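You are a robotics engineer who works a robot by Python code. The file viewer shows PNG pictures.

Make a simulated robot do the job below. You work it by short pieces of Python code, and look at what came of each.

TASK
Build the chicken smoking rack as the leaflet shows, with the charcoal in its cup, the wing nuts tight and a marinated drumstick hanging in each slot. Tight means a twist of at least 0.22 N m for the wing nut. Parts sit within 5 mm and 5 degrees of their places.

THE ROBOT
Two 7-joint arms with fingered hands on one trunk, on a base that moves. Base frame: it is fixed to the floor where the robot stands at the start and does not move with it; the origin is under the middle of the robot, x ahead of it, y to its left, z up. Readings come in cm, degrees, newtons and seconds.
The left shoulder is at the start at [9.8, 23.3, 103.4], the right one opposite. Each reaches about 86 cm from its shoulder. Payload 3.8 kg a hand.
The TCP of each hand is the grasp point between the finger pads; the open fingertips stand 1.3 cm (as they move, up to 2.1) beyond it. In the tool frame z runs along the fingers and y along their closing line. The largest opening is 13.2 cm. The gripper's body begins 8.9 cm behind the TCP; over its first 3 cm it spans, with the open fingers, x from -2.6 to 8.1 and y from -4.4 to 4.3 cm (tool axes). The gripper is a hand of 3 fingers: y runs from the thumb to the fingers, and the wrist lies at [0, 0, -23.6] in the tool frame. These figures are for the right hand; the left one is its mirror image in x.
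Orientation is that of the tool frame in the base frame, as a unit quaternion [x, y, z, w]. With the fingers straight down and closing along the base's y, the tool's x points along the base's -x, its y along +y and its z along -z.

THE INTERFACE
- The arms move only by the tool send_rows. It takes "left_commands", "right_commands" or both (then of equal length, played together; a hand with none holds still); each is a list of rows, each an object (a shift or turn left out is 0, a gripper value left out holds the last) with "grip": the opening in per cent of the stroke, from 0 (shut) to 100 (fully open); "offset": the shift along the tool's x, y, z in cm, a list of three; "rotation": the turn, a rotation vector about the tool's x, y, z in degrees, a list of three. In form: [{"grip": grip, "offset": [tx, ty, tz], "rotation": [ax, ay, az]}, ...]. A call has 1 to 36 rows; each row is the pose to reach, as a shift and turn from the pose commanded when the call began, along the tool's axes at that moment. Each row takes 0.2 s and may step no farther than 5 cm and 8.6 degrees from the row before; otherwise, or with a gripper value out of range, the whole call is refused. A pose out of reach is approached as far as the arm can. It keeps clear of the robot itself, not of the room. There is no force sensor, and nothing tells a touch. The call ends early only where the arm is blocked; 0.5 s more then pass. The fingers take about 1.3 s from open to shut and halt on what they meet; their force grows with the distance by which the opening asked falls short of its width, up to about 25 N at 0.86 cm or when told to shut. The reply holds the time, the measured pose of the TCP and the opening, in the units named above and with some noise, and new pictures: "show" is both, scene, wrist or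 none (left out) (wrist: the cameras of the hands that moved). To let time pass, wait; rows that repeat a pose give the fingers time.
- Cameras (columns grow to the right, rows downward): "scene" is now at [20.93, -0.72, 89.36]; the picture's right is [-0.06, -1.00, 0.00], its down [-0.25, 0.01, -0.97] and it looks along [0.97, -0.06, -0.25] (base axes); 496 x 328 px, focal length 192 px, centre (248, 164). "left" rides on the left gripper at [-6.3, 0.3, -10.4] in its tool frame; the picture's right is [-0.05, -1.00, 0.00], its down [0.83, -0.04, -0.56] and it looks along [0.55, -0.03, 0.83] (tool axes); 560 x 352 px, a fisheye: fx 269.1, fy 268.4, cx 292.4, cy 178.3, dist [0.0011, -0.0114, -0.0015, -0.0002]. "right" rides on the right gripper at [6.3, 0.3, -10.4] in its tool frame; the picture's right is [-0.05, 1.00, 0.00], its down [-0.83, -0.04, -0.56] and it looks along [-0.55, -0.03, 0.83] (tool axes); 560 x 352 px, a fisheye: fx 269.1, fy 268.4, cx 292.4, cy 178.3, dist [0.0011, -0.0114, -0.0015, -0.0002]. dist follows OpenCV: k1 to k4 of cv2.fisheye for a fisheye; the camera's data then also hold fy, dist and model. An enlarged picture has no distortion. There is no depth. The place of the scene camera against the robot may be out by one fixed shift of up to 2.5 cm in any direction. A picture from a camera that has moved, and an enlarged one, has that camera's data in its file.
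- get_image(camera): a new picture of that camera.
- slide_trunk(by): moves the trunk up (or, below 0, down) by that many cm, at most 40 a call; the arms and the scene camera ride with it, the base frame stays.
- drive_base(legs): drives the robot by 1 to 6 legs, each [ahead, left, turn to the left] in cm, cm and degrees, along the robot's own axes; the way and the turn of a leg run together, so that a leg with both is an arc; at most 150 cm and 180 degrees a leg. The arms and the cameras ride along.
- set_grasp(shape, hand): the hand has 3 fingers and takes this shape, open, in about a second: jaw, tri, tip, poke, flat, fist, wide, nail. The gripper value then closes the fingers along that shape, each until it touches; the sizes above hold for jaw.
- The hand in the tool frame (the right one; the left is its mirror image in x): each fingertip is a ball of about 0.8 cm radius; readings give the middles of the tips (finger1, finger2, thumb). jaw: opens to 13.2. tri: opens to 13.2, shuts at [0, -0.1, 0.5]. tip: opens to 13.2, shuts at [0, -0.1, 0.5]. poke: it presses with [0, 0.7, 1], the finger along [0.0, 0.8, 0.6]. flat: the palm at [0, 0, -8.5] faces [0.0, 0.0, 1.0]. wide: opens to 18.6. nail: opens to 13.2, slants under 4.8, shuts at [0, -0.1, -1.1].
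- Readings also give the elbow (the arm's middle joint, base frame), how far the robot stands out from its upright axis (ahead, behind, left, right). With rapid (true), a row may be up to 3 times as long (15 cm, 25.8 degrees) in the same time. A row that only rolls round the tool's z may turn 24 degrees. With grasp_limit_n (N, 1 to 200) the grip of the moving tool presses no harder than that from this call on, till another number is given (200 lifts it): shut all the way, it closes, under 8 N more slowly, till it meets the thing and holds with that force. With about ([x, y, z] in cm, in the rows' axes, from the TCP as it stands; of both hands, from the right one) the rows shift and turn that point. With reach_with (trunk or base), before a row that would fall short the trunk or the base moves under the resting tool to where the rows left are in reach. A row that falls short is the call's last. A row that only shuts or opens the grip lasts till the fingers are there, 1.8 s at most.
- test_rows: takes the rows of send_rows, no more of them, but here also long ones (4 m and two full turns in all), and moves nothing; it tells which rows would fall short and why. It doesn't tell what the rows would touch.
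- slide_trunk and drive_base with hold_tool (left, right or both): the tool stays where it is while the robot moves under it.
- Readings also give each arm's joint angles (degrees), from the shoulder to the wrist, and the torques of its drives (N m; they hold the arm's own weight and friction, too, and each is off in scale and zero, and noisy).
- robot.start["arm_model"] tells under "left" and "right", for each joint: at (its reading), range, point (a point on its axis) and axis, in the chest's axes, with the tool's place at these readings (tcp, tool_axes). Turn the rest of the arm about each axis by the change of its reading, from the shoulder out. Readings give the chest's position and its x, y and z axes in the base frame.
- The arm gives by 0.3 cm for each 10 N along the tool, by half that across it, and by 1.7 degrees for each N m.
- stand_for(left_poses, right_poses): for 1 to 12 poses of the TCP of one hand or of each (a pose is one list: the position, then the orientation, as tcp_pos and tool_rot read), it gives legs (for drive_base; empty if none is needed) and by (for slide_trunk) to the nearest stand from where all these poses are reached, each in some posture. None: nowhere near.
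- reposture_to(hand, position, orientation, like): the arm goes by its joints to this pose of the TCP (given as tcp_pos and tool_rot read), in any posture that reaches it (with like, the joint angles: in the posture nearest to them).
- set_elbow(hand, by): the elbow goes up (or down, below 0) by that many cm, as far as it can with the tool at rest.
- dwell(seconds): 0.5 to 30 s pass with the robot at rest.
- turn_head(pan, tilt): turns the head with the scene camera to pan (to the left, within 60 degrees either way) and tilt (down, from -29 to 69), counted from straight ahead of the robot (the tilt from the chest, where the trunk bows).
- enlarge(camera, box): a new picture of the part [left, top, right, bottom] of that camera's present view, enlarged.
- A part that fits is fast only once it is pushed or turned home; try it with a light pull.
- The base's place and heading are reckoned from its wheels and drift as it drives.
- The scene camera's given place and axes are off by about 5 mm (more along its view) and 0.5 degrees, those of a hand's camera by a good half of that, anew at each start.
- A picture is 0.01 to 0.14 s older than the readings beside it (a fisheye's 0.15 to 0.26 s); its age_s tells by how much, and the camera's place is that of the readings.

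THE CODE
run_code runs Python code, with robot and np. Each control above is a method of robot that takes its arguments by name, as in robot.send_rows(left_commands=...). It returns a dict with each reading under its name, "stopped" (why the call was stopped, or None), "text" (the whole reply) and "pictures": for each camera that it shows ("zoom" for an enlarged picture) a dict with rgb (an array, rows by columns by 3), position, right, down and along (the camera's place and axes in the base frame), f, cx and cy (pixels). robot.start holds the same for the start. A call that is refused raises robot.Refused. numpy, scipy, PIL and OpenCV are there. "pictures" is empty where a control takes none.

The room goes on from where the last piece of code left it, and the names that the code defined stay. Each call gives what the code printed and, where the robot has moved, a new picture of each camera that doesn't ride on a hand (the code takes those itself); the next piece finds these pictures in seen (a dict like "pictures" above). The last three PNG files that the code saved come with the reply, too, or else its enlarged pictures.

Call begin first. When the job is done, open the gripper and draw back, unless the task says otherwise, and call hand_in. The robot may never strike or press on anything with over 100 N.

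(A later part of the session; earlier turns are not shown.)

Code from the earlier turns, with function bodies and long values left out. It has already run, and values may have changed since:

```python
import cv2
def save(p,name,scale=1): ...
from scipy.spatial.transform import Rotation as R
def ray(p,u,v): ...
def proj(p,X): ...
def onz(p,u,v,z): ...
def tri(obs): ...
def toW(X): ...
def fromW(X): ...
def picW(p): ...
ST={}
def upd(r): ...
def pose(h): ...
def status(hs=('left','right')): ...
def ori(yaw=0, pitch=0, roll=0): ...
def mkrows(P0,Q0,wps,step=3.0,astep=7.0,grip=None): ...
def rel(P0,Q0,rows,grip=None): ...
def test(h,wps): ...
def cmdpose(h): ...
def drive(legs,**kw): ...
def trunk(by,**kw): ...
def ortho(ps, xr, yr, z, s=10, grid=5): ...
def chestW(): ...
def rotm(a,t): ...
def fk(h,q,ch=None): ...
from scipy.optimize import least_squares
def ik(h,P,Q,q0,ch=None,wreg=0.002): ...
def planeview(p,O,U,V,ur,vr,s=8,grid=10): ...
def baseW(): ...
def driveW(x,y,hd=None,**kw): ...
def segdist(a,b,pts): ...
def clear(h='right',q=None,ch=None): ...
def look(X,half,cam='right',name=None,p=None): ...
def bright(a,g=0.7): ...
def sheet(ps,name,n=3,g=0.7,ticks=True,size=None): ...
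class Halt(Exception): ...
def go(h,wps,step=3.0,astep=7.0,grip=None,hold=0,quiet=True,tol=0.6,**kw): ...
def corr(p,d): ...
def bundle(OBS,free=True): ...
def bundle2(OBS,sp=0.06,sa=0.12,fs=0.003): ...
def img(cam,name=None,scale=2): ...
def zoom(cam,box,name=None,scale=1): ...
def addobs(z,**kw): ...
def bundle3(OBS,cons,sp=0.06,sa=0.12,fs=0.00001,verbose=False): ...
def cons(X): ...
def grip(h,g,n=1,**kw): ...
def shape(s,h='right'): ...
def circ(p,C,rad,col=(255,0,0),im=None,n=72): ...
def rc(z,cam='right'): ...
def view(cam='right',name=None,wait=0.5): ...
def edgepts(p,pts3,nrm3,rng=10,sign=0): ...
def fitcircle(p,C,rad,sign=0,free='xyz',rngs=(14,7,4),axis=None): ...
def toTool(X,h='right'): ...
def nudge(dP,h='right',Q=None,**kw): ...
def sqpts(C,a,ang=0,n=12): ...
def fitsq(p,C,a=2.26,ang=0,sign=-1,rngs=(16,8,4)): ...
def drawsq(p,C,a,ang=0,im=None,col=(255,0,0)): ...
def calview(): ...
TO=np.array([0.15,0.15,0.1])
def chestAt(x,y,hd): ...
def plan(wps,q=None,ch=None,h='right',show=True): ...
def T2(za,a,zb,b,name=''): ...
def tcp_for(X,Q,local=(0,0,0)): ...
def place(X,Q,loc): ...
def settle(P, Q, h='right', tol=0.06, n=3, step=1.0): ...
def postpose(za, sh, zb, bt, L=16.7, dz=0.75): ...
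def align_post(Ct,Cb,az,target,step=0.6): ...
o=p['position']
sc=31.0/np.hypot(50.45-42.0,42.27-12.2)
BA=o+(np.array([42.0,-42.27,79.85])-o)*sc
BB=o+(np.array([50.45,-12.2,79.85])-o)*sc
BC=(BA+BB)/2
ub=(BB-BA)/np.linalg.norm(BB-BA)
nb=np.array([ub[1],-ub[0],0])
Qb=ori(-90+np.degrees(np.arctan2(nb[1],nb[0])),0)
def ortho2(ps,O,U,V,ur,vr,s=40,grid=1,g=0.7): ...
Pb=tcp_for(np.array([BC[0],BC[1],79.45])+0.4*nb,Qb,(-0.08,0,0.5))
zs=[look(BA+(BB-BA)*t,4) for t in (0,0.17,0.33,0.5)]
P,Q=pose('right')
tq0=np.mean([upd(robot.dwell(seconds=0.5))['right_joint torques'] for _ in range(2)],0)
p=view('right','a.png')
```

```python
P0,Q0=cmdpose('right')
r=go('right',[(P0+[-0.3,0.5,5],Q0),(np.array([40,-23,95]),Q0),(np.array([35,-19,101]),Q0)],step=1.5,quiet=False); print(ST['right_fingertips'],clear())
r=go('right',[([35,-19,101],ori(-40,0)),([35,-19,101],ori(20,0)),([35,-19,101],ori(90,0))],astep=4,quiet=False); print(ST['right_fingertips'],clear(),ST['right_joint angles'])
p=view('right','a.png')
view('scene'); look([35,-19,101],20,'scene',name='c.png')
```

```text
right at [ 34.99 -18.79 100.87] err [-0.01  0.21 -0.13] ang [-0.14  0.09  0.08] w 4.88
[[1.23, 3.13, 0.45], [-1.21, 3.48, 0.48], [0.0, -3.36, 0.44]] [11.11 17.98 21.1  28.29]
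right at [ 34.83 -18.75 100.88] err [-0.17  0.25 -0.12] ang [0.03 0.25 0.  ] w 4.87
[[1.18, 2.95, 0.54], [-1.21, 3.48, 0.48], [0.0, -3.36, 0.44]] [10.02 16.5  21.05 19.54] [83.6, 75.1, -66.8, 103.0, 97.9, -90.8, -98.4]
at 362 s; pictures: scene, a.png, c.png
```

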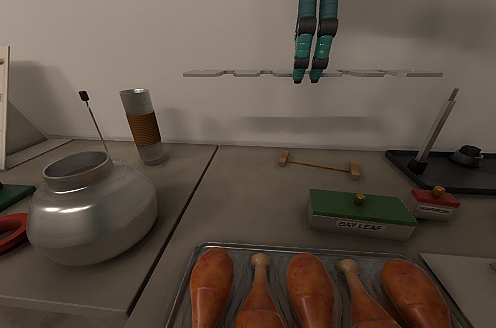

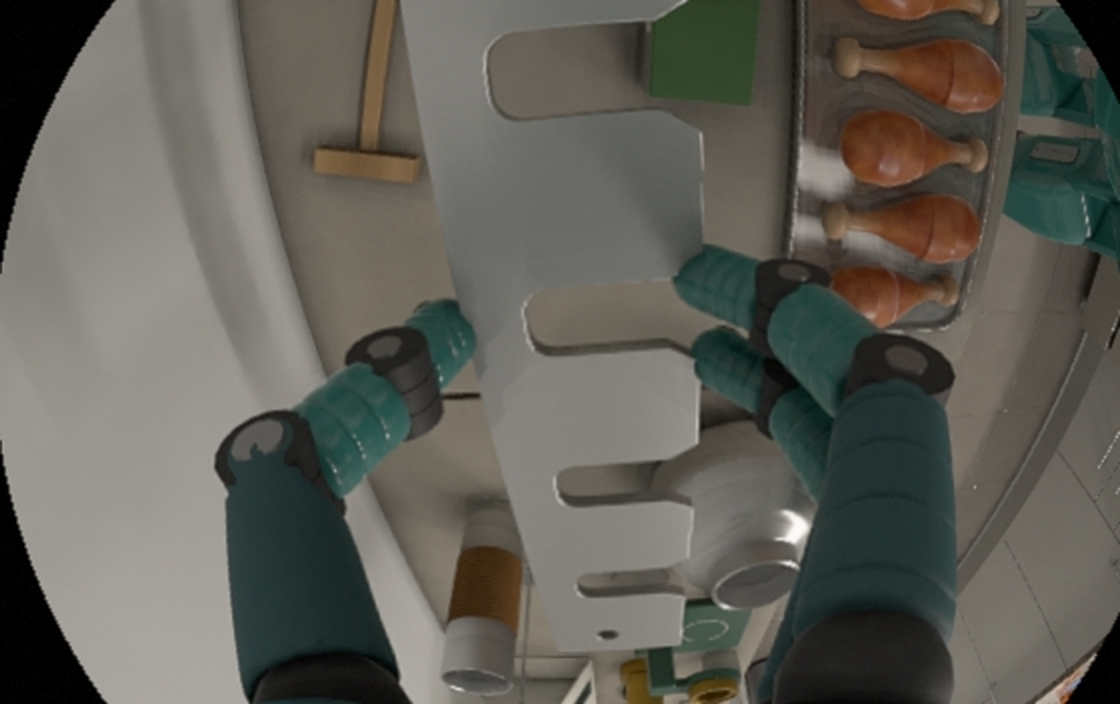

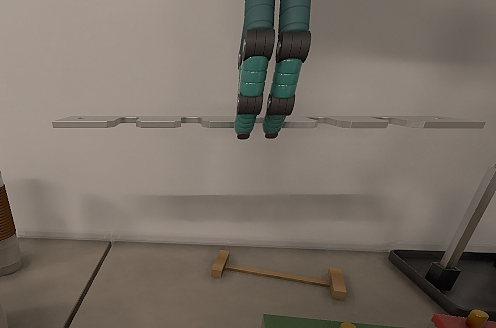

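```python
Qr=ori(72.5,0)
Pr=tcp_for(np.array([BC[0],BC[1],79.45])+0.37*nb,Qr,(-0.08,0,0.5))
r=go('right',[([40,-23,94],Qr),(Pr+[-0.3,0.5,5],Qr),(Pr+[0,0,1.2],Qr)],step=2,astep=4,quiet=False); print(ST['right_fingertips'],clear())
p=view('right','a.png')
view('scene',wait=0); look([46,-27,81],20,'scene',name='c.png')
```

```text
right at [ 46.57 -27.07  81.2 ] err [-0.12  0.22 -0.05] ang [0.11 0.02 0.3 ] w 4.88
[[1.17, 2.89, 0.53], [-1.21, 3.48, 0.48], [0.0, -3.36, 0.44]] [ 4.71 10.46 27.99 30.34]
at 366 s; pictures: scene, a.png, c.png
```

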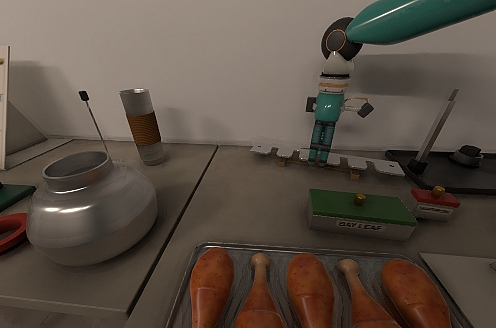

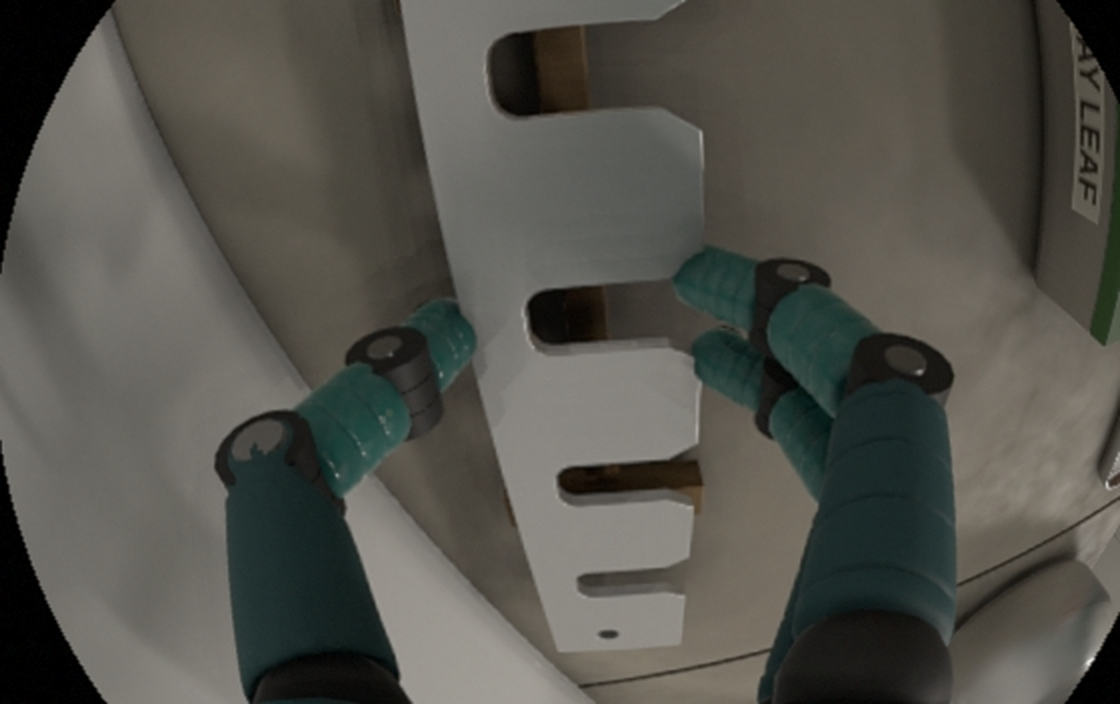

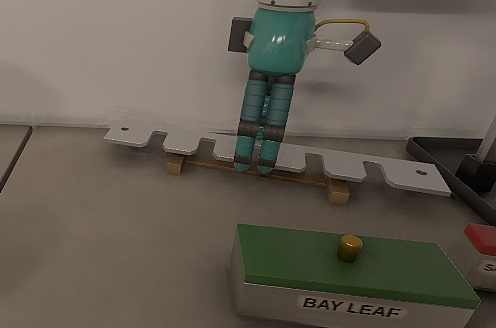

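```python
r=go('right',[(Pr+[0,0,-0.02],Qr)],step=0.3,hold=1,quiet=False)
print(grip('right',56))
nudge([0,0,5],step=1.5)
r=go('right',[(Pr+[0,0,5.5],ori(-15,0)),(Pr+[-0.5,-1.8,4.5],Qb)],quiet=False)
p=view('right','a.png')
zs=[look(BA+(BB-BA)*t,4) for t in (0,0.17,0.33,0.5)]
save(ortho2([p]+[z for z in zs if z],BC,-ub,nb,(-7,19),(-5,5),s=60),'b.png')
```

```text
right at [ 46.57 -27.21  79.93] err [-0.12  0.08 -0.1 ] ang [0.11 0.02 0.3 ] w 4.88
7.33
right at [ 46.01 -28.88  84.52] err [-0.18  0.21 -0.03] ang [ 0.    0.   -0.02] w 7.39
at 376 s; pictures: scene, a.png, b.png
```

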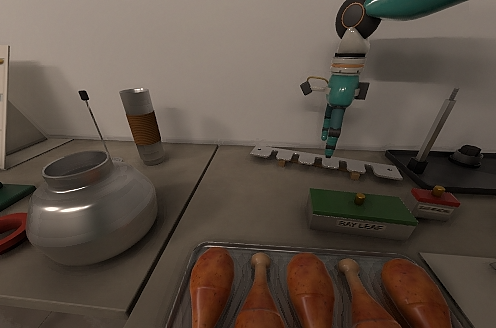

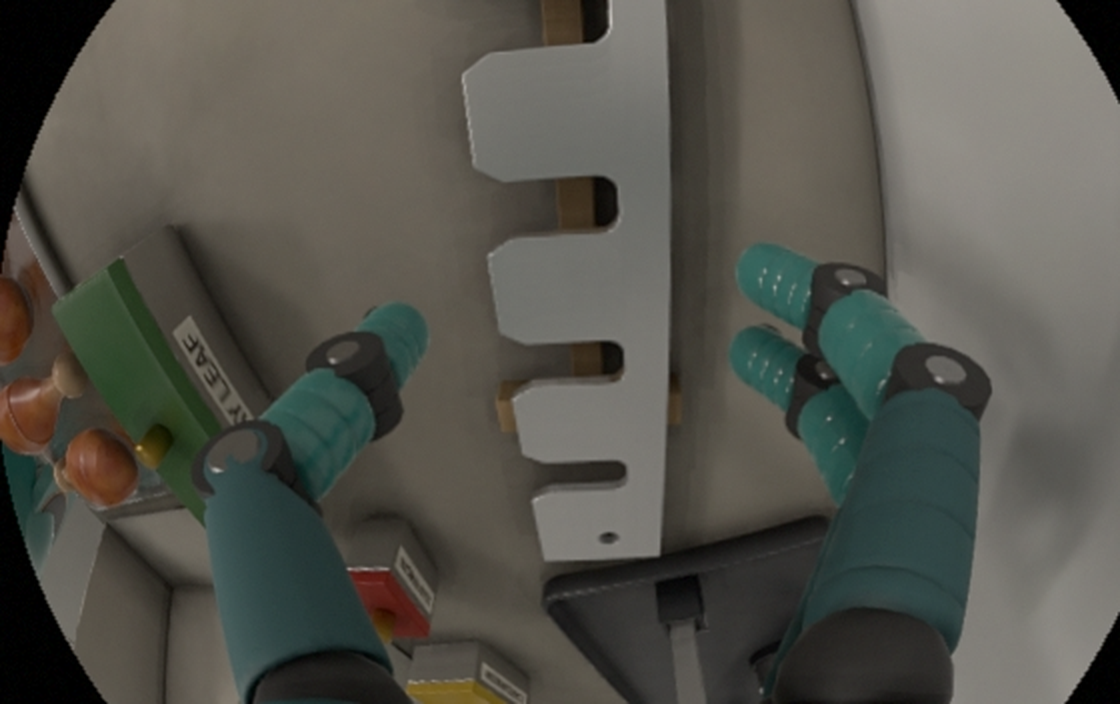

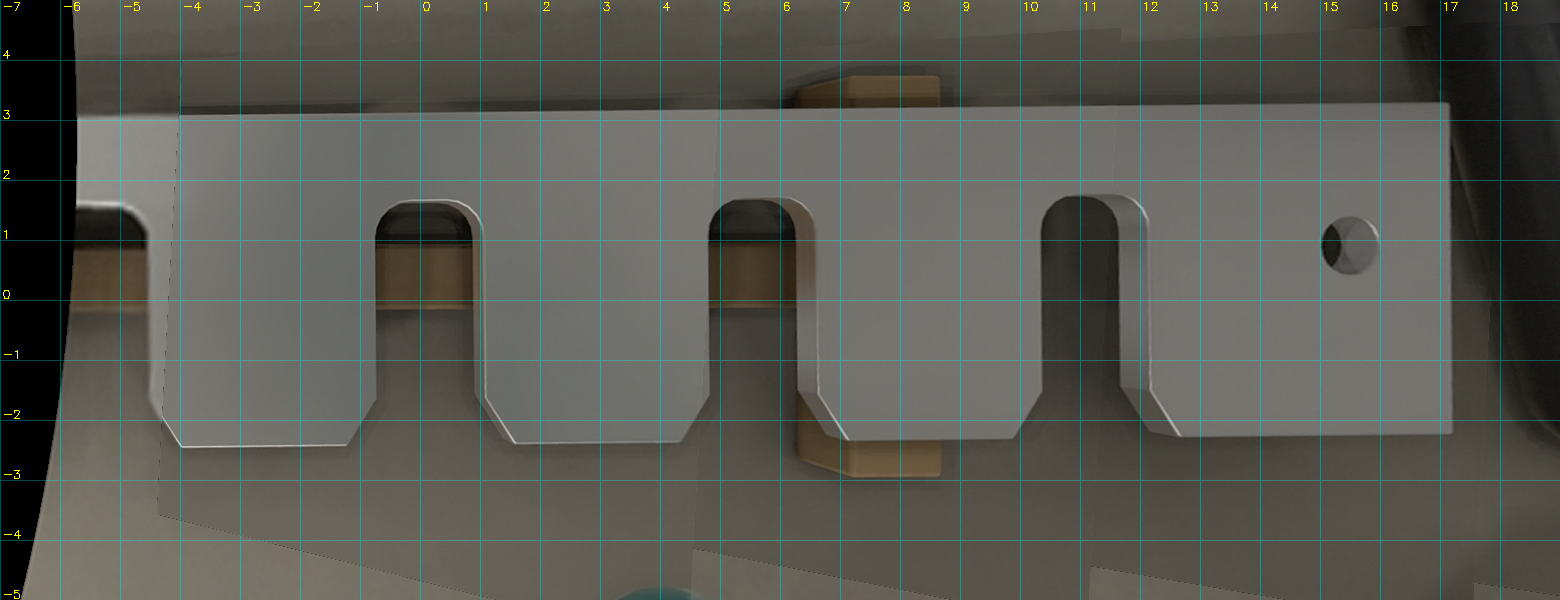

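```python
Qb2=R.from_euler('z',0.55,degrees=True)*Qb
Pb=tcp_for(np.array([BC[0],BC[1],79.45])+0.4*nb-2.2*ub,Qb2,(-0.15,0,0.5))
r=go('right',[(Pb+[0,0,1.5],Qb2)],step=1)
settle(Pb,Qb2,tol=0.1,step=0.5); print(clear())
view()
print(grip('right',0,grasp_limit_n=22),ST['right_fingertips'])
view(); print(ST['right_fingertips'])
def barshots():
    P,Q=pose('right'); p=view('right')
    return p,[look(P+Q.apply([x,0,0.3]),h) for x,h in((-13.3,3.5),(-8,4),(-3,4),(2,4))]
p0_,zs0=barshots()
nudge([0,0,2],step=0.4,quiet=False); p1_,zs1=barshots(); print(ST['right_fingertips']); view('scene',wait=0); sa=look([46,-27,81],20,'scene')
upd(robot.dwell(seconds=8)); p2_,zs2=barshots(); print(ST['right_fingertips']); view('scene',wait=0); sb=look([46,-27,81],20,'scene')
save(np.hstack([bright(p['rgb']) for p in(p0_,p1_,p2_)]),'a.png'); sheet([zs0[0],zs1[0],zs2[0]],'b.png'); save(np.hstack([bright(sa['rgb']),bright(sb['rgb'])]),'c.png',1.5)
```

```text
settled [ 45.82 -29.44  80.07] err [ 0.   -0.04  0.02] ang [-0.02  0.11  0.04]
[ 4.87 10.32 26.89 35.09]
5.07 [[1.29, 3.4, 0.53], [-1.24, 3.46, 0.45], [0.0, -3.41, 0.34]]
[[1.29, 3.4, 0.53], [-1.16, 3.25, 0.48], [0.0, -3.41, 0.34]]
right at [ 45.71 -29.21  82.21] err [-0.21  0.29  0.06] ang [-0.02  0.11  0.04] w 5.0
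[[1.29, 3.4, 0.53], [-1.25, 3.34, 0.56], [0.0, -3.41, 0.34]]
[[1.22, 3.26, 0.55], [-1.22, 3.34, 0.53], [0.0, -3.41, 0.34]]
at 392 s; pictures: scene, a.png, b.png, c.png
```

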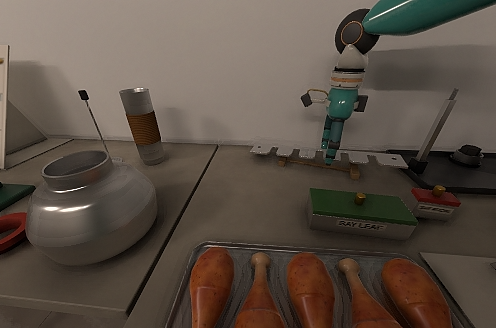

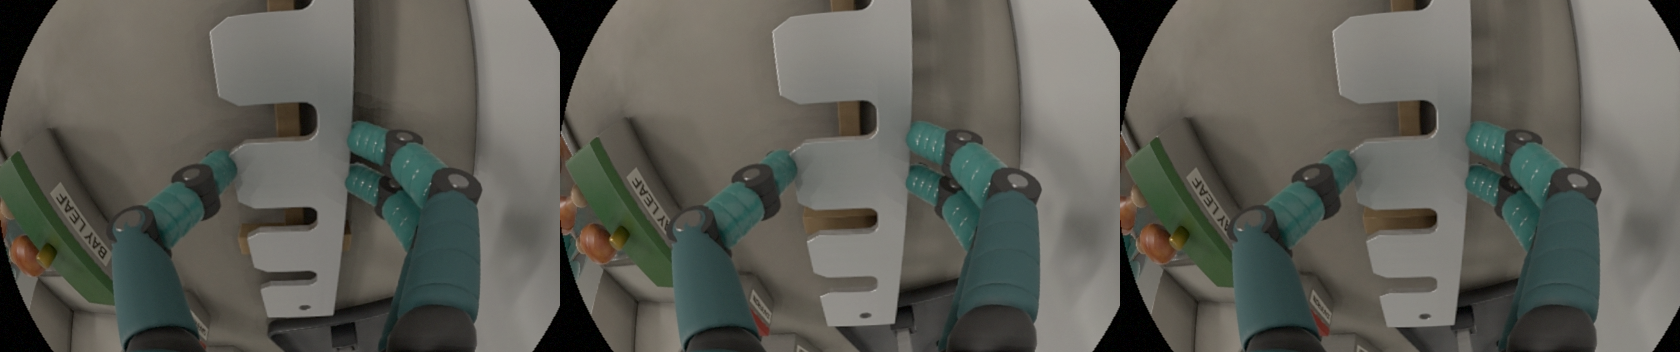

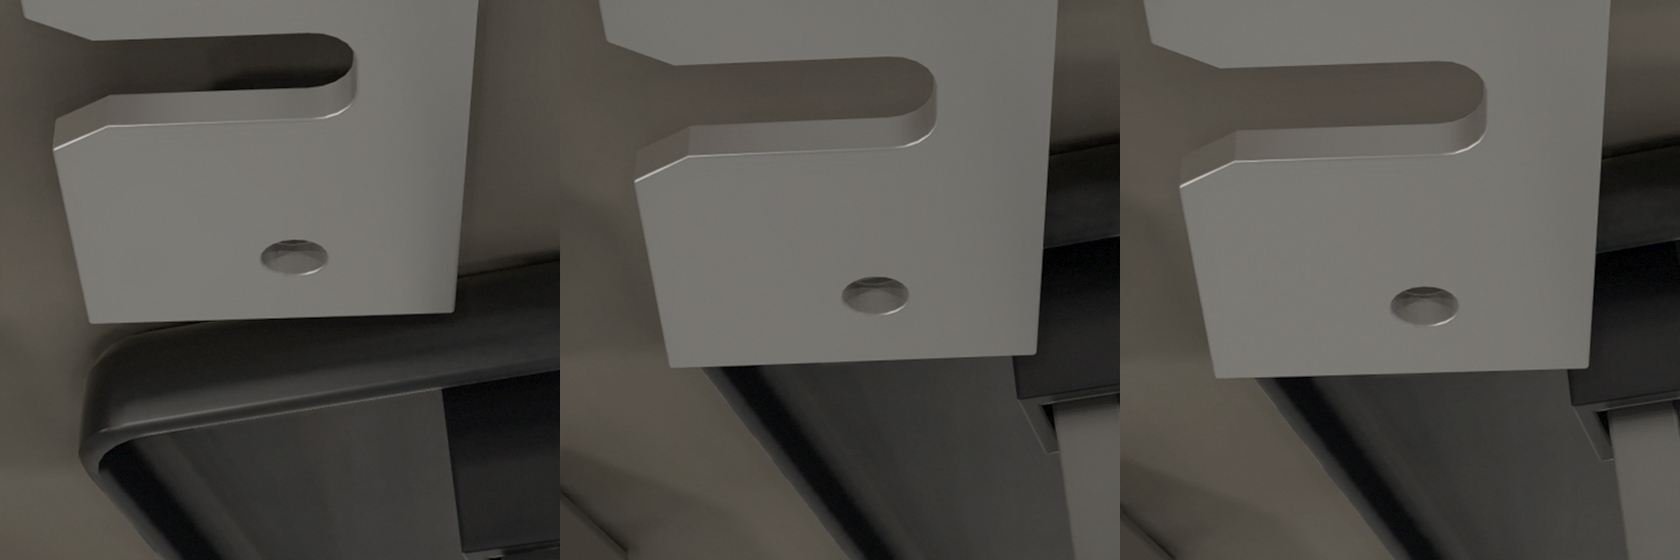

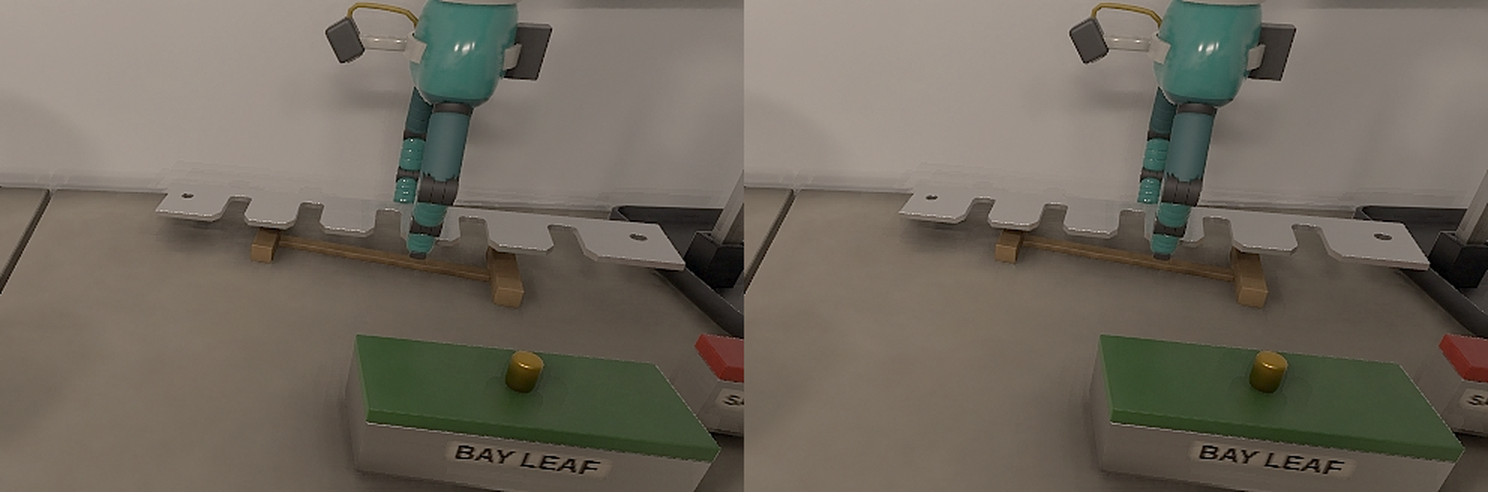

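```python
# bar model: a along the bar (+a = toward +y when placed), b across (+b = plain edge, back), top face at 0
def barmodel():
    segs=[((-17.17,2.4),(17.17,2.4)),((17.17,2.4),(17.17,-3.17)),((-17.17,-3.17),(-17.17,2.4))]
    xs=[17.17]
    for k in (2,1,0,-1,-2):
        c=5.61*k
        segs+=[((xs[-1],-3.17),(c+1.41,-3.17)),((c+1.41,-3.17),(c+0.9,-2.39)),((c+0.9,-2.39),(c+0.9,0.2)),((c+0.3,0.87),(c-0.3,0.87)),((c-0.9,0.2),(c-0.9,-2.39)),((c-0.9,-2.39),(c-1.41,-3.17))]
        xs.append(c-1.41)
    segs.append(((xs[-1],-3.17),(-17.17,-3.17)))
    P=[];N=[]
    for a,b in segs:
        a=np.array(a);b=np.array(b);L=np.linalg.norm(b-a);d=(b-a)/L;n=np.array([-d[1],d[0]])
        for t in np.arange(0.15,L-0.1,0.25): q=a+d*t; P.append([q[1],q[0],0]);N.append([n[1],n[0],0])
    return np.array(P),np.array(N)
BMP,BMN=barmodel()
def fitbar(zs,C,Rb,rngs=(25,12,6,4),verbose=True):
    C=np.array(C,float); zs=[z for z in zs if z is not None]
    for rng in rngs:
        data=[]
        for z in zs:
            Pw=C+Rb.apply(BMP);Nw=Rb.apply(BMN); uv=proj(z,Pw); H,Wd=z['rgb'].shape[:2]
            m=(np.sum(Nw*(z['position']-Pw),1)<0)&(uv.min(1)>rng+2)&(uv[:,0]<Wd-rng-2)&(uv[:,1]<H-rng-2)&((Pw-z['position'])@z['along']>1)
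            if m.sum()<3: continue
            e,n=edgepts(z,Pw[m],Nw[m],rng); ok=~np.isnan(e[:,0])
            col=z['rgb'][np.clip(uv[m][:,1].astype(int),0,H-1),np.clip(uv[m][:,0].astype(int),0,Wd-1)].astype(int)
            ok&=(col[:,1]-col[:,0]<12)&(e[:,2]>0.35)
            data.append((z,BMP[m][ok],e[ok,:2],n[ok]))
        def f(x):
            Rn=R.from_rotvec(np.radians(x[3:]))*Rb
            return np.concatenate([np.sum((proj(z,C+x[:3]+Rn.apply(Pm))-e)*n,1) for z,Pm,e,n in data])
        s=least_squares(f,np.zeros(6),loss='cauchy',f_scale=max(1.0,rng/6))
        C=C+s.x[:3];Rb=R.from_rotvec(np.radians(s.x[3:]))*Rb
    if verbose: print('n',len(s.fun),'med',np.median(np.abs(s.fun)).round(2),'in1.5',np.mean(np.abs(s.fun)<1.5).round(2),'C',C,'rot',np.degrees(Rb.as_rotvec()),'holes',C+Rb.apply([0,15.5,0]),C+Rb.apply([0,-15.5,0]))
    return C,Rb
def drawbar(z,C,Rb):
    im=bright(z['rgb']).copy()
    t=np.linspace(0,2*np.pi,16,endpoint=False); Hs=np.concatenate([np.stack([0.5*np.cos(t),s*15.5+0.5*np.sin(t),0*t],1) for s in(1,-1)])
    for u,v in proj(z,C+Rb.apply(np.r_[BMP,Hs])):
        if abs(u)<3000 and abs(v)<3000: cv2.circle(im,(int(round(u-.5)),int(round(v-.5))),1,(255,0,0),-1)
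    return im
Rb0=R.from_euler('z',-15.15,degrees=True); C0=BC+0.76*nb-0.17*ub
C0,Rb0=fitbar(zs0,C0,Rb0)
P,Q=pose('right')
Rb1=Rb0*R.from_euler('x',-3.5,degrees=True); G=Pb.copy(); G[2]=79.85
C1=G+(Rb1*Rb0.inv()).apply(C0-G)+(P-[45.82,-29.44,80.07])
C1,Rb1=fitbar(zs1,C1,Rb1); C2,Rb2=fitbar(zs2,C1,Rb1)
BT=(Q.inv().apply(C2-P),Q.inv()*Rb2); print(BT[0])
sheet([drawbar(z,C2,Rb2) for z in zs2],'a.png',n=2,g=1)
```

```text
n 354 med 0.46 in1.5 0.96 C [ 46.65 -27.4   79.9 ] rot [ -0.03  -0.06 -15.08] holes [ 50.68 -12.43  79.9 ] [ 42.62 -42.36  79.91]
n 360 med 0.27 in1.5 0.96 C [ 46.72 -27.47  81.47] rot [ -3.62   0.8  -15.06] holes [ 50.74 -12.53  80.48] [ 42.7  -42.4   82.47]
n 358 med 0.28 in1.5 0.97 C [ 46.69 -27.46  81.44] rot [ -4.13   0.31 -15.1 ] holes [ 50.73 -12.54  80.33] [ 42.66 -42.39  82.55]
[2.02 0.36 0.59]
at 392 s; pictures: a.png
```

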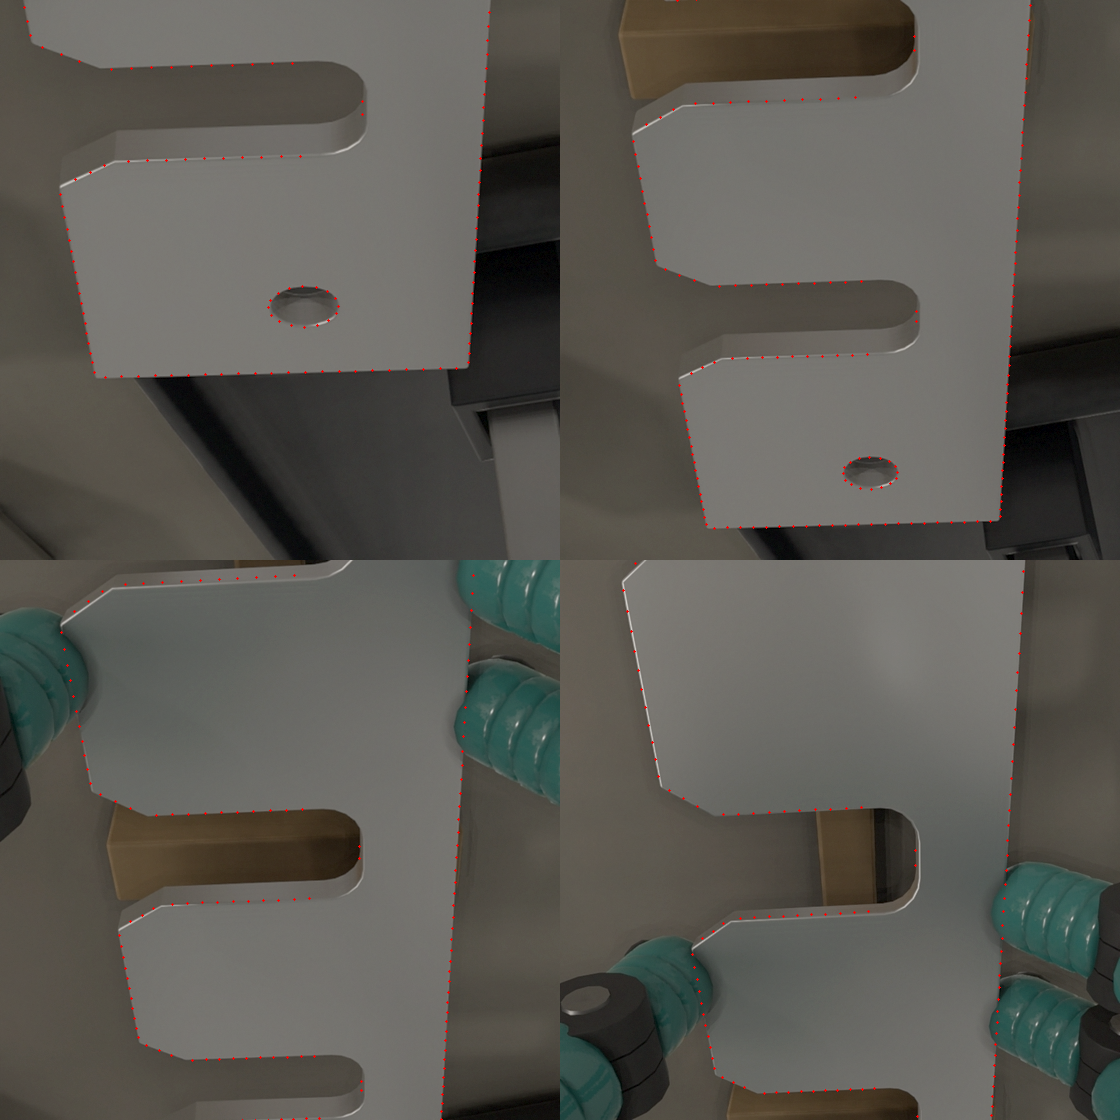

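```python
def bar_tcp(C,Rb):
    Q=Rb*BT[1].inv(); return np.asarray(C,float)-Q.apply(BT[0]),Q
I=R.identity()
plan([bar_tcp([45,-26,88],R.from_euler('z',-12,degrees=True)),bar_tcp([38,-30,102],I),bar_tcp([40,-64.5,102],I),bar_tcp([44.7,-64.5,101],I),bar_tcp([44.7,-64.5,95.2],I)])
r=go('right',[bar_tcp([45,-26,88],R.from_euler('z',-12,degrees=True)),bar_tcp([38,-27,96],I),bar_tcp([38,-34,102],I)],step=2,astep=4,quiet=False); print(ST['right_fingertips'],clear())
p=view('right','a.png'); zl1=look([44.8,-49.2,96],2.2); zl2=look([44.8,-49.2,81.7],2.2); sheet([zl1,zl2],'b.png',n=2,g=0.6)
```

```text
[ 44.2 -27.9  88.5] q [ 70.  81. -74.  89.  96. -70.  69.] err 0.0 clr [ 6.8 12.  25.  30.7] elbow [ 26.3 -52.2 120.1] wrist [ 44.  -29.5 112. ]
[ 37.6 -32.1 102.5] q [ 78.  99. -67. 107. 106. -83.  62.] err 0.0 clr [ 9.  13.8 18.2 22. ] elbow [ 21.2 -58.6 127. ] wrist [ 37.8 -33.7 126. ]
[ 39.6 -66.6 102.5] q [ 70. 123. -88.  76. 123. -78.  -1.] err 0.0 clr [13.4 17.1 18.4 21. ] elbow [ 10.4 -65.5 131.1] wrist [ 39.8 -68.2 126. ]
[ 44.3 -66.6 101.5] q [ 70. 113. -88.  62. 123. -81.  -4.] err 0.0 clr [14.2 17.2 24.8 26.8] elbow [ 15.2 -63.6 128.8] wrist [ 44.5 -68.2 125. ]
[ 44.3 -66.6  95.7] q [ 65. 111. -93.  63. 129. -71.  -6.] err 0.0 clr [13.4 15.7 24.8 26.3] elbow [ 16.2 -63.2 127.7] wrist [ 44.5 -68.2 119.2]
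right at [ 37.43 -35.94 102.34] err [-0.21  0.11 -0.11] ang [-0.11 -0.13 -0.05] w 4.97
[[1.22, 3.26, 0.55], [-1.22, 3.34, 0.53], [0.0, -3.41, 0.34]] [13.03 16.81 17.93 20.77]
at 396 s; pictures: scene, a.png, b.png
```

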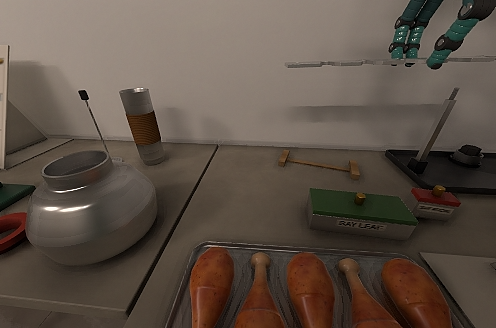

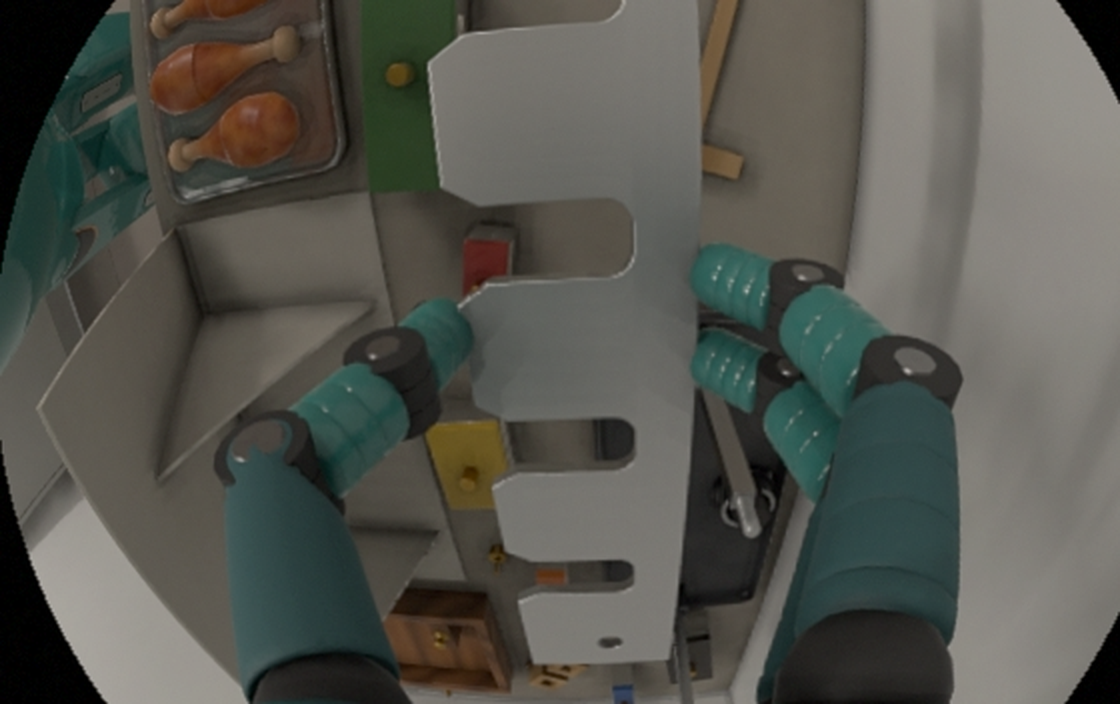

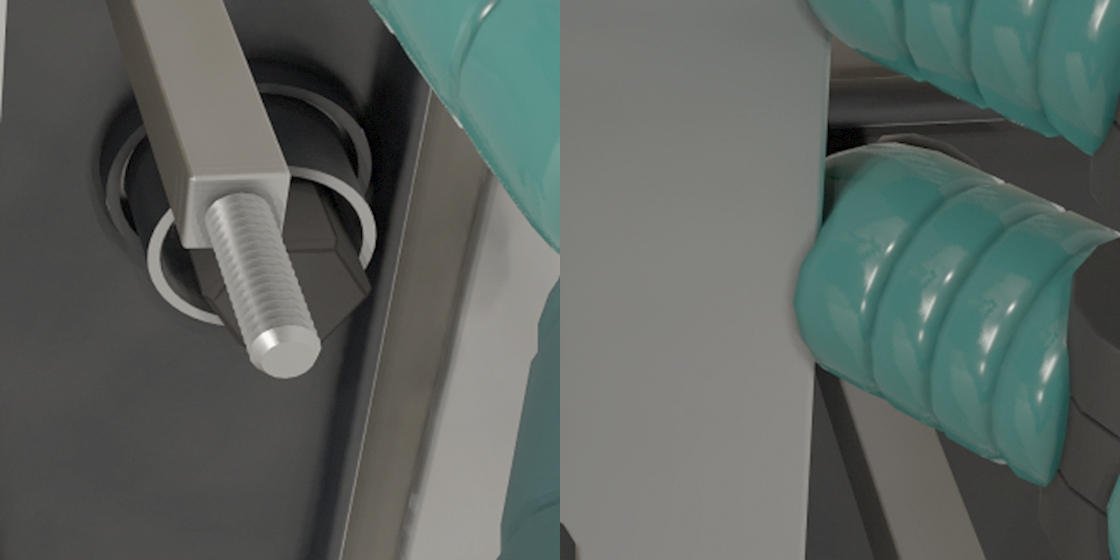

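```python
print(onz(zl1,288,358,97.15))
r=go('right',[bar_tcp([39.3,-50,101.5],I)],step=2.5,quiet=False)
view(); zl3=look([44.8,-49.2,96.5],1.8); zr1=look([44.9,-80.2,96.5],1.8)
r=go('right',[bar_tcp([39.3,-64.7,101.5],I)],step=2.5,quiet=False)
p=view('right','a.png'); zr2=look([44.9,-80.2,96.5],1.8)
P,Q=pose('right'); zs=[look(P+Q.apply([x,0,0.3]),h) for x,h in((-13.3,3.5),(-8,4),(-3,4),(2,4))]
C,Rb=fitbar(zs,P+Q.apply(BT[0]),Q*BT[1]); BT=(Q.inv().apply(C-P),Q.inv()*Rb); print(BT[0],ST['right_fingertips'])
sheet([zl3,zr1,zr2],'b.png',g=0.6)
```

```text
[ 44.7  -49.32  97.15]
right at [ 38.88 -51.99 101.93] err [-0.06  0.06 -0.02] ang [-0.   -0.09 -0.05] w 4.97
right at [ 38.85 -66.6  101.87] err [-0.09  0.15 -0.08] ang [ 0.07  0.06 -0.15] w 4.97
n 326 med 0.28 in1.5 0.92 C [ 39.23 -64.47 101.5 ] rot [-2.36  0.03 -0.09] holes [ 39.25 -48.98 100.86] [ 39.2  -79.96 102.13]
[2.09 0.39 0.56] [[1.22, 3.26, 0.55], [-1.22, 3.34, 0.53], [0.0, -3.41, 0.34]]
at 400 s; pictures: scene, a.png, b.png
```

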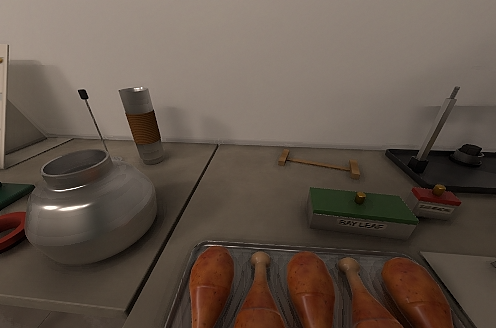

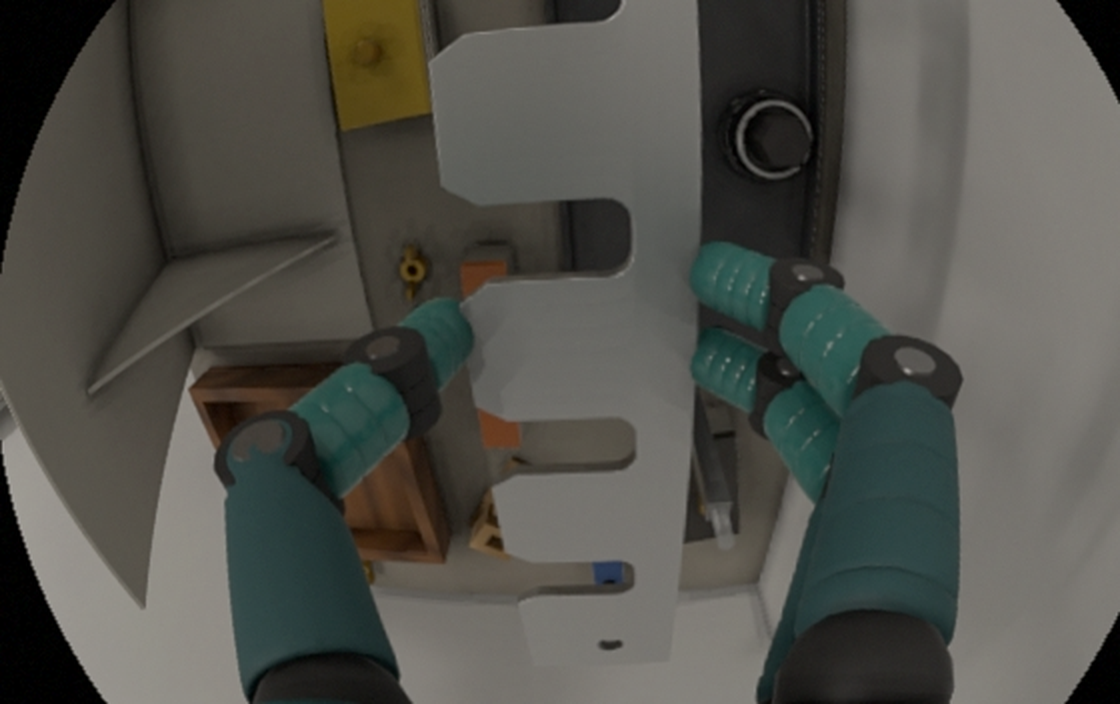

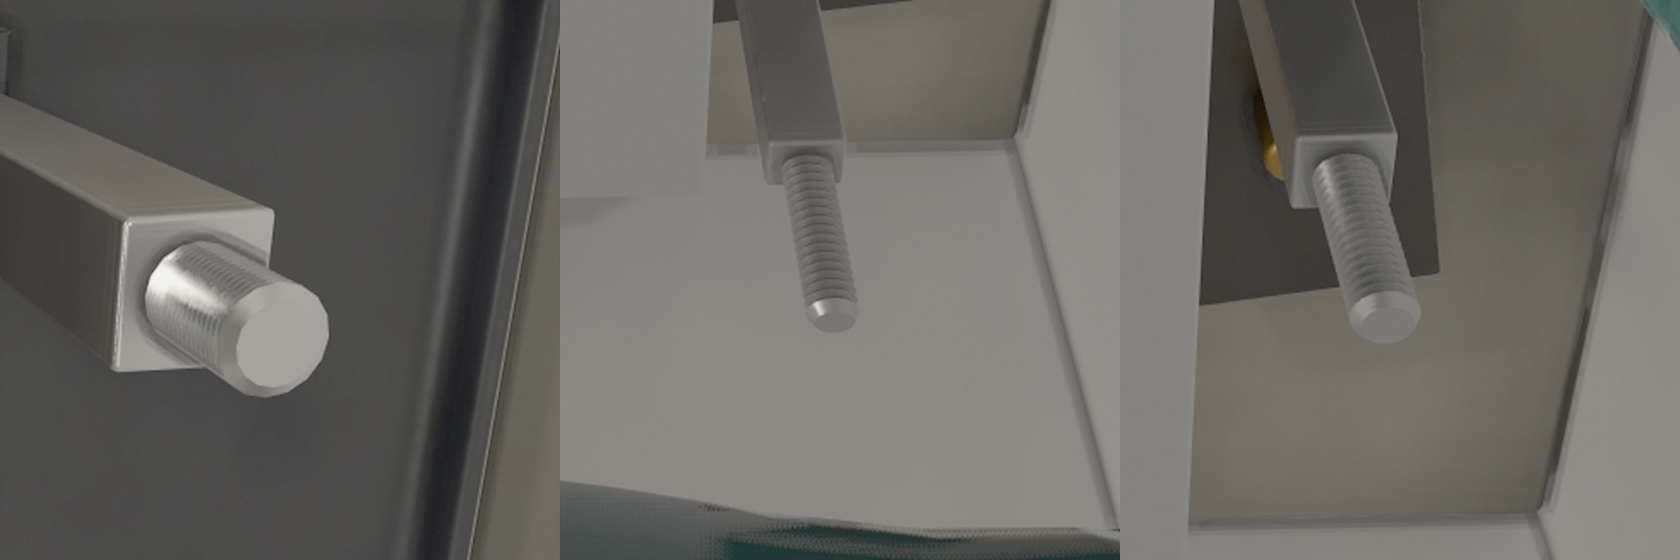

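```python
a=tri([(zl1,288,358),(zl3,281,345)]); b=tri([(zr1,834-560,323),(zr2,1387-1120,326)]); print(a,b,np.linalg.norm(a[0]-b[0]))
print(onz(zl3,281,345,97.15),onz(zr2,1387-1120,326,97.15),onz(zr1,834-560,323,97.15))
sL=onz(zl3,281,345,a[0][2]); sR=onz(zr2,1387-1120,326,a[0][2]); print(sL,sR,np.linalg.norm(sL-sR))
def barfit():
    global BT
    p=view('right'); P,Q=pose('right'); zs=[look(P+Q.apply([x,0,dz]),h) for x,dz,h in((-13.3,-1,3.5),(-8,-0.5,4),(-3,0.2,4),(2,0.3,4))]
    C,Rb=fitbar(zs,P+Q.apply(BT[0]),Q*BT[1]); BT=(Q.inv().apply(C-P),Q.inv()*Rb); return C,Rb,zs
mid=(sL+sR)/2; Rt=R.from_euler('z',np.degrees(np.arctan2(-(sL-sR)[0],(sL-sR)[1])),degrees=True); print(mid,np.degrees(Rt.as_rotvec()))
r=go('right',[bar_tcp([mid[0]-1,mid[1],100.5],Rt),bar_tcp([mid[0],mid[1],98.9],Rt)],step=1.5,astep=2,quiet=False)
C,Rb,zs=barfit()
view('scene',wait=0); ss=look(sL+[-0.5,0,2],3,'scene',name='c.png',)
sheet([drawbar(zs[0],C,Rb),look(sR+[0,0,0.5],3)],'b.png',n=2,g=1); save(bright(ss['rgb']),'c.png',2)
```

```text
(array([ 44.75, -49.38,  97.11]), [0.03, 0.03]) (array([ 44.73, -80.32,  97.14]), [0.05, 0.05]) 30.94010835151056
[ 44.78 -49.37  97.15] [ 44.67 -80.29  97.15] [ 44.78 -80.34  97.15]
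[ 44.79 -49.38  97.11] [ 44.69 -80.33  97.11] 30.957139031538688
[ 44.74 -64.85  97.11] [ 0.    0.   -0.19]
right at [ 44.27 -66.78  99.15] err [-0.08  0.22 -0.08] ang [-0.18  0.07  0.05] w 4.97
n 331 med 0.28 in1.5 0.92 C [ 44.72 -64.66  98.92] rot [-0.31 -0.05  0.09] holes [ 44.7  -49.16  98.84] [ 44.75 -80.16  99.01]
at 402 s; pictures: scene, b.png, c.png
```

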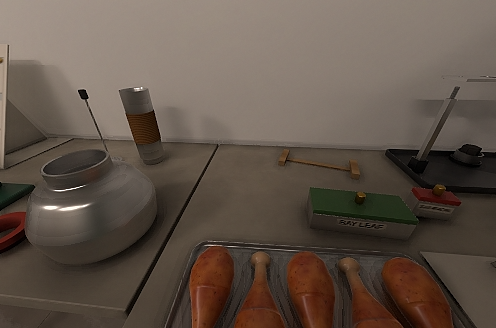

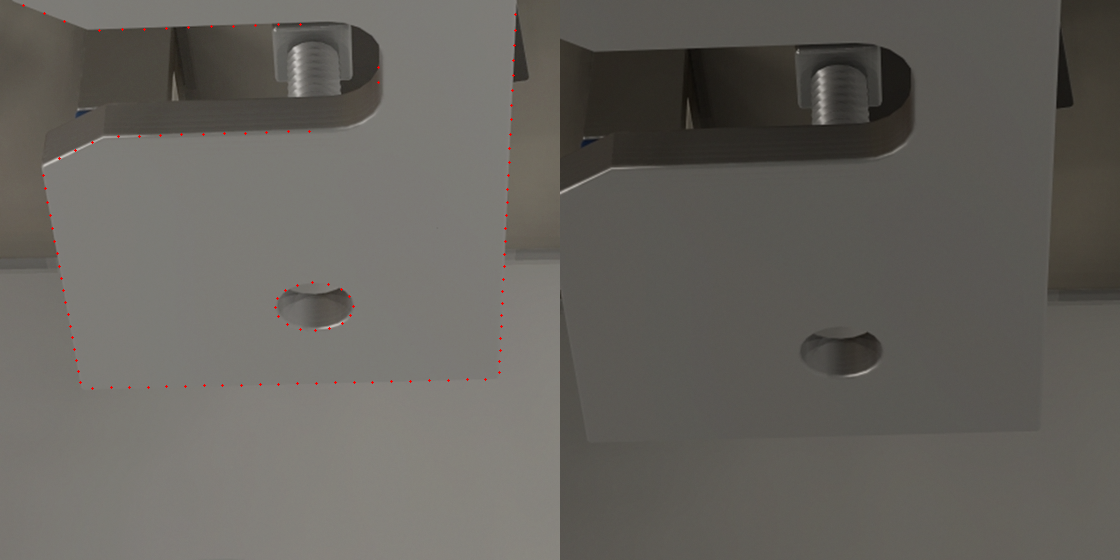

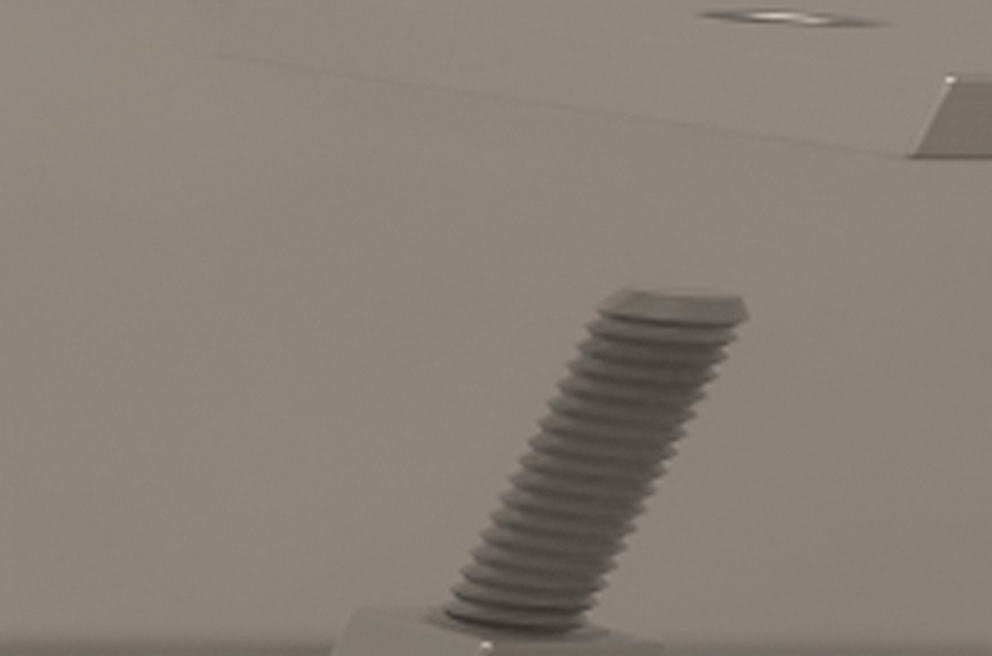

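```python
z=look(sR+[0,0,-2.2],1.2); 
zz=look(sR+[0,0,0.5],3); A=np.array([onz(zz,u-560,v,94.9) for u,v in [(795,47),(881,44),(882,106),(799,109)]]); print(A.mean(0),np.linalg.norm(A[0]-A[1]))
def bar_move(Ct,Rt,C,Rb,step=0.4):
    Pc,Qc=cmdpose('right'); P,Q=pose('right'); Rr=Rt*Rb.inv()
    Pn=np.asarray(Ct)+Rr.apply(P-C)
    go('right',[(Pn+(Pc-P),Rr*Qc)],step=step,astep=1,hold=1,quiet=False)
bar_move([mid[0],mid[1],97.9],Rt,C,Rb)
C,Rb,zs=barfit()
view('scene',wait=0); ss=look(sL+[-0.5,0,2],3,'scene')
zz=look(sR+[0,0,-0.5],3); sheet([drawbar(zs[0],C,Rb),zz],'b.png',n=2,g=1); save(bright(ss['rgb']),'c.png',2)
```

```text
[ 44.89 -80.46  94.9 ] 1.202925907866929
right at [ 44.29 -67.09  98.16] err [-0.06  0.1  -0.04] ang [-0.03  0.09 -0.14] w 4.97
n 337 med 0.28 in1.5 0.92 C [ 44.72 -65.04  97.89] rot [ 0.07  0.23 -0.45] holes [ 44.84 -49.54  97.91] [ 44.59 -80.54  97.87]
at 404 s; pictures: scene, b.png, c.png
```

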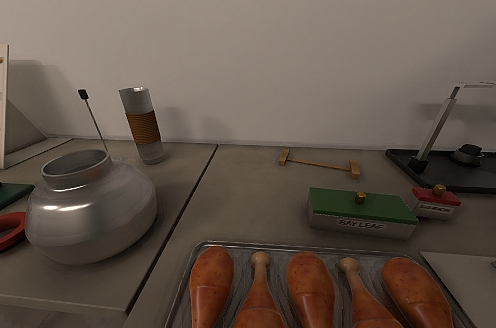

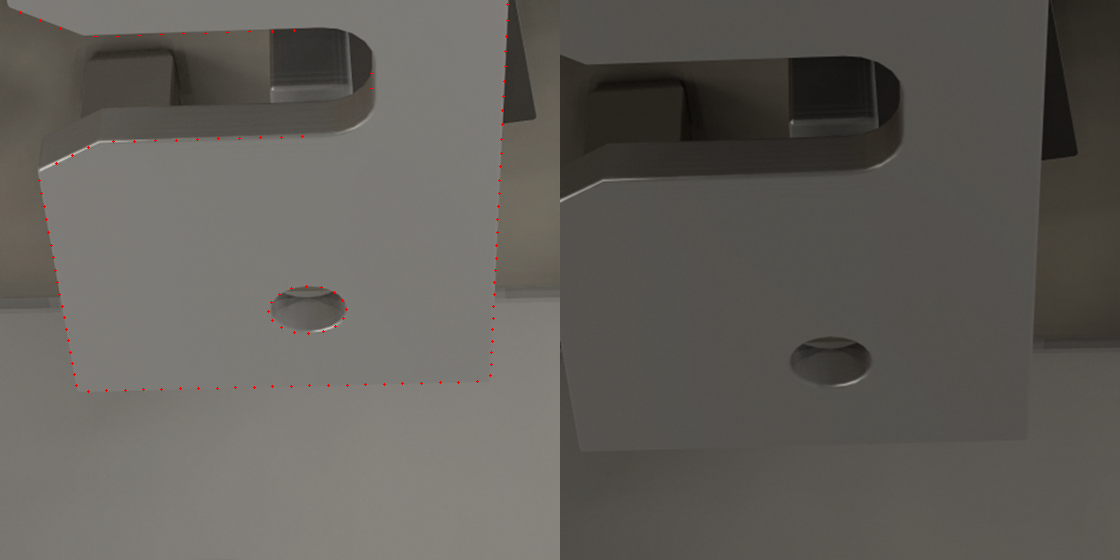

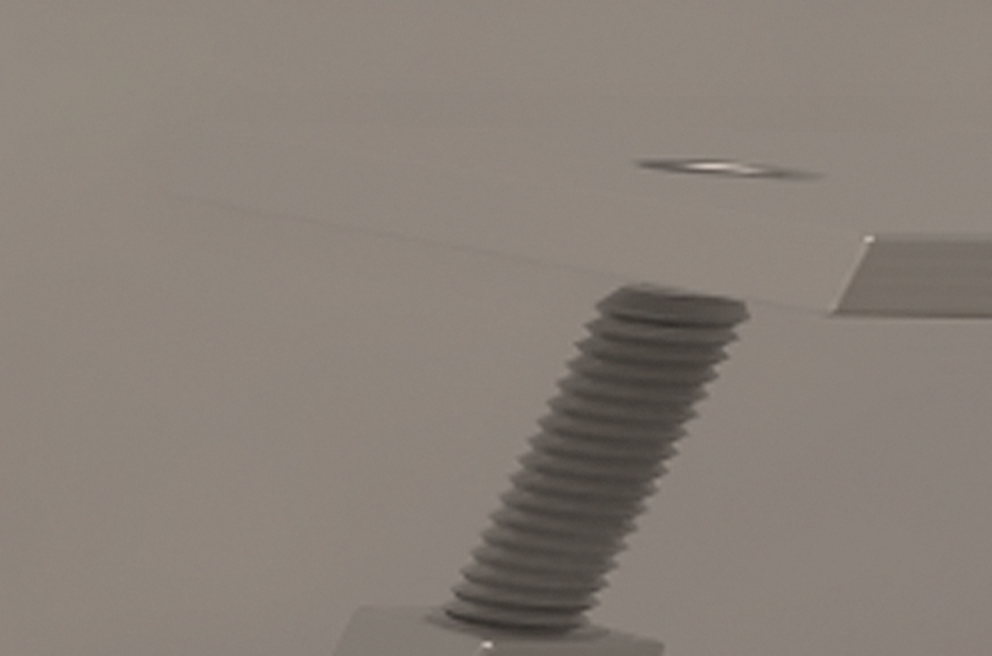

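```python
for zt in (94.8,94.9,95.0):
    A=np.array([onz(zz,u-560,v,zt) for u,v in [(789,122),(878,118)]]); print(zt,A.mean(0)+[0,-0.6,0],np.linalg.norm(A[0]-A[1]))
print(onz(zz,831-560,361,97.87))
zt=look(sR+[0,0,-15.4],2.5); zc_=look([50.3,-65,81],4); sheet([zt,zc_],'a.png',n=2,g=0.6); view('right','b.png',wait=0)
```

```text
94.8 [ 44.76 -80.74  94.8 ] 1.2043898240624378
94.9 [ 44.76 -80.62  94.9 ] 1.1960792424767301
95.0 [ 44.76 -80.49  95.  ] 1.1877686608910154
[ 44.6  -80.5   97.87]
at 404 s; pictures: a.png, b.png
```

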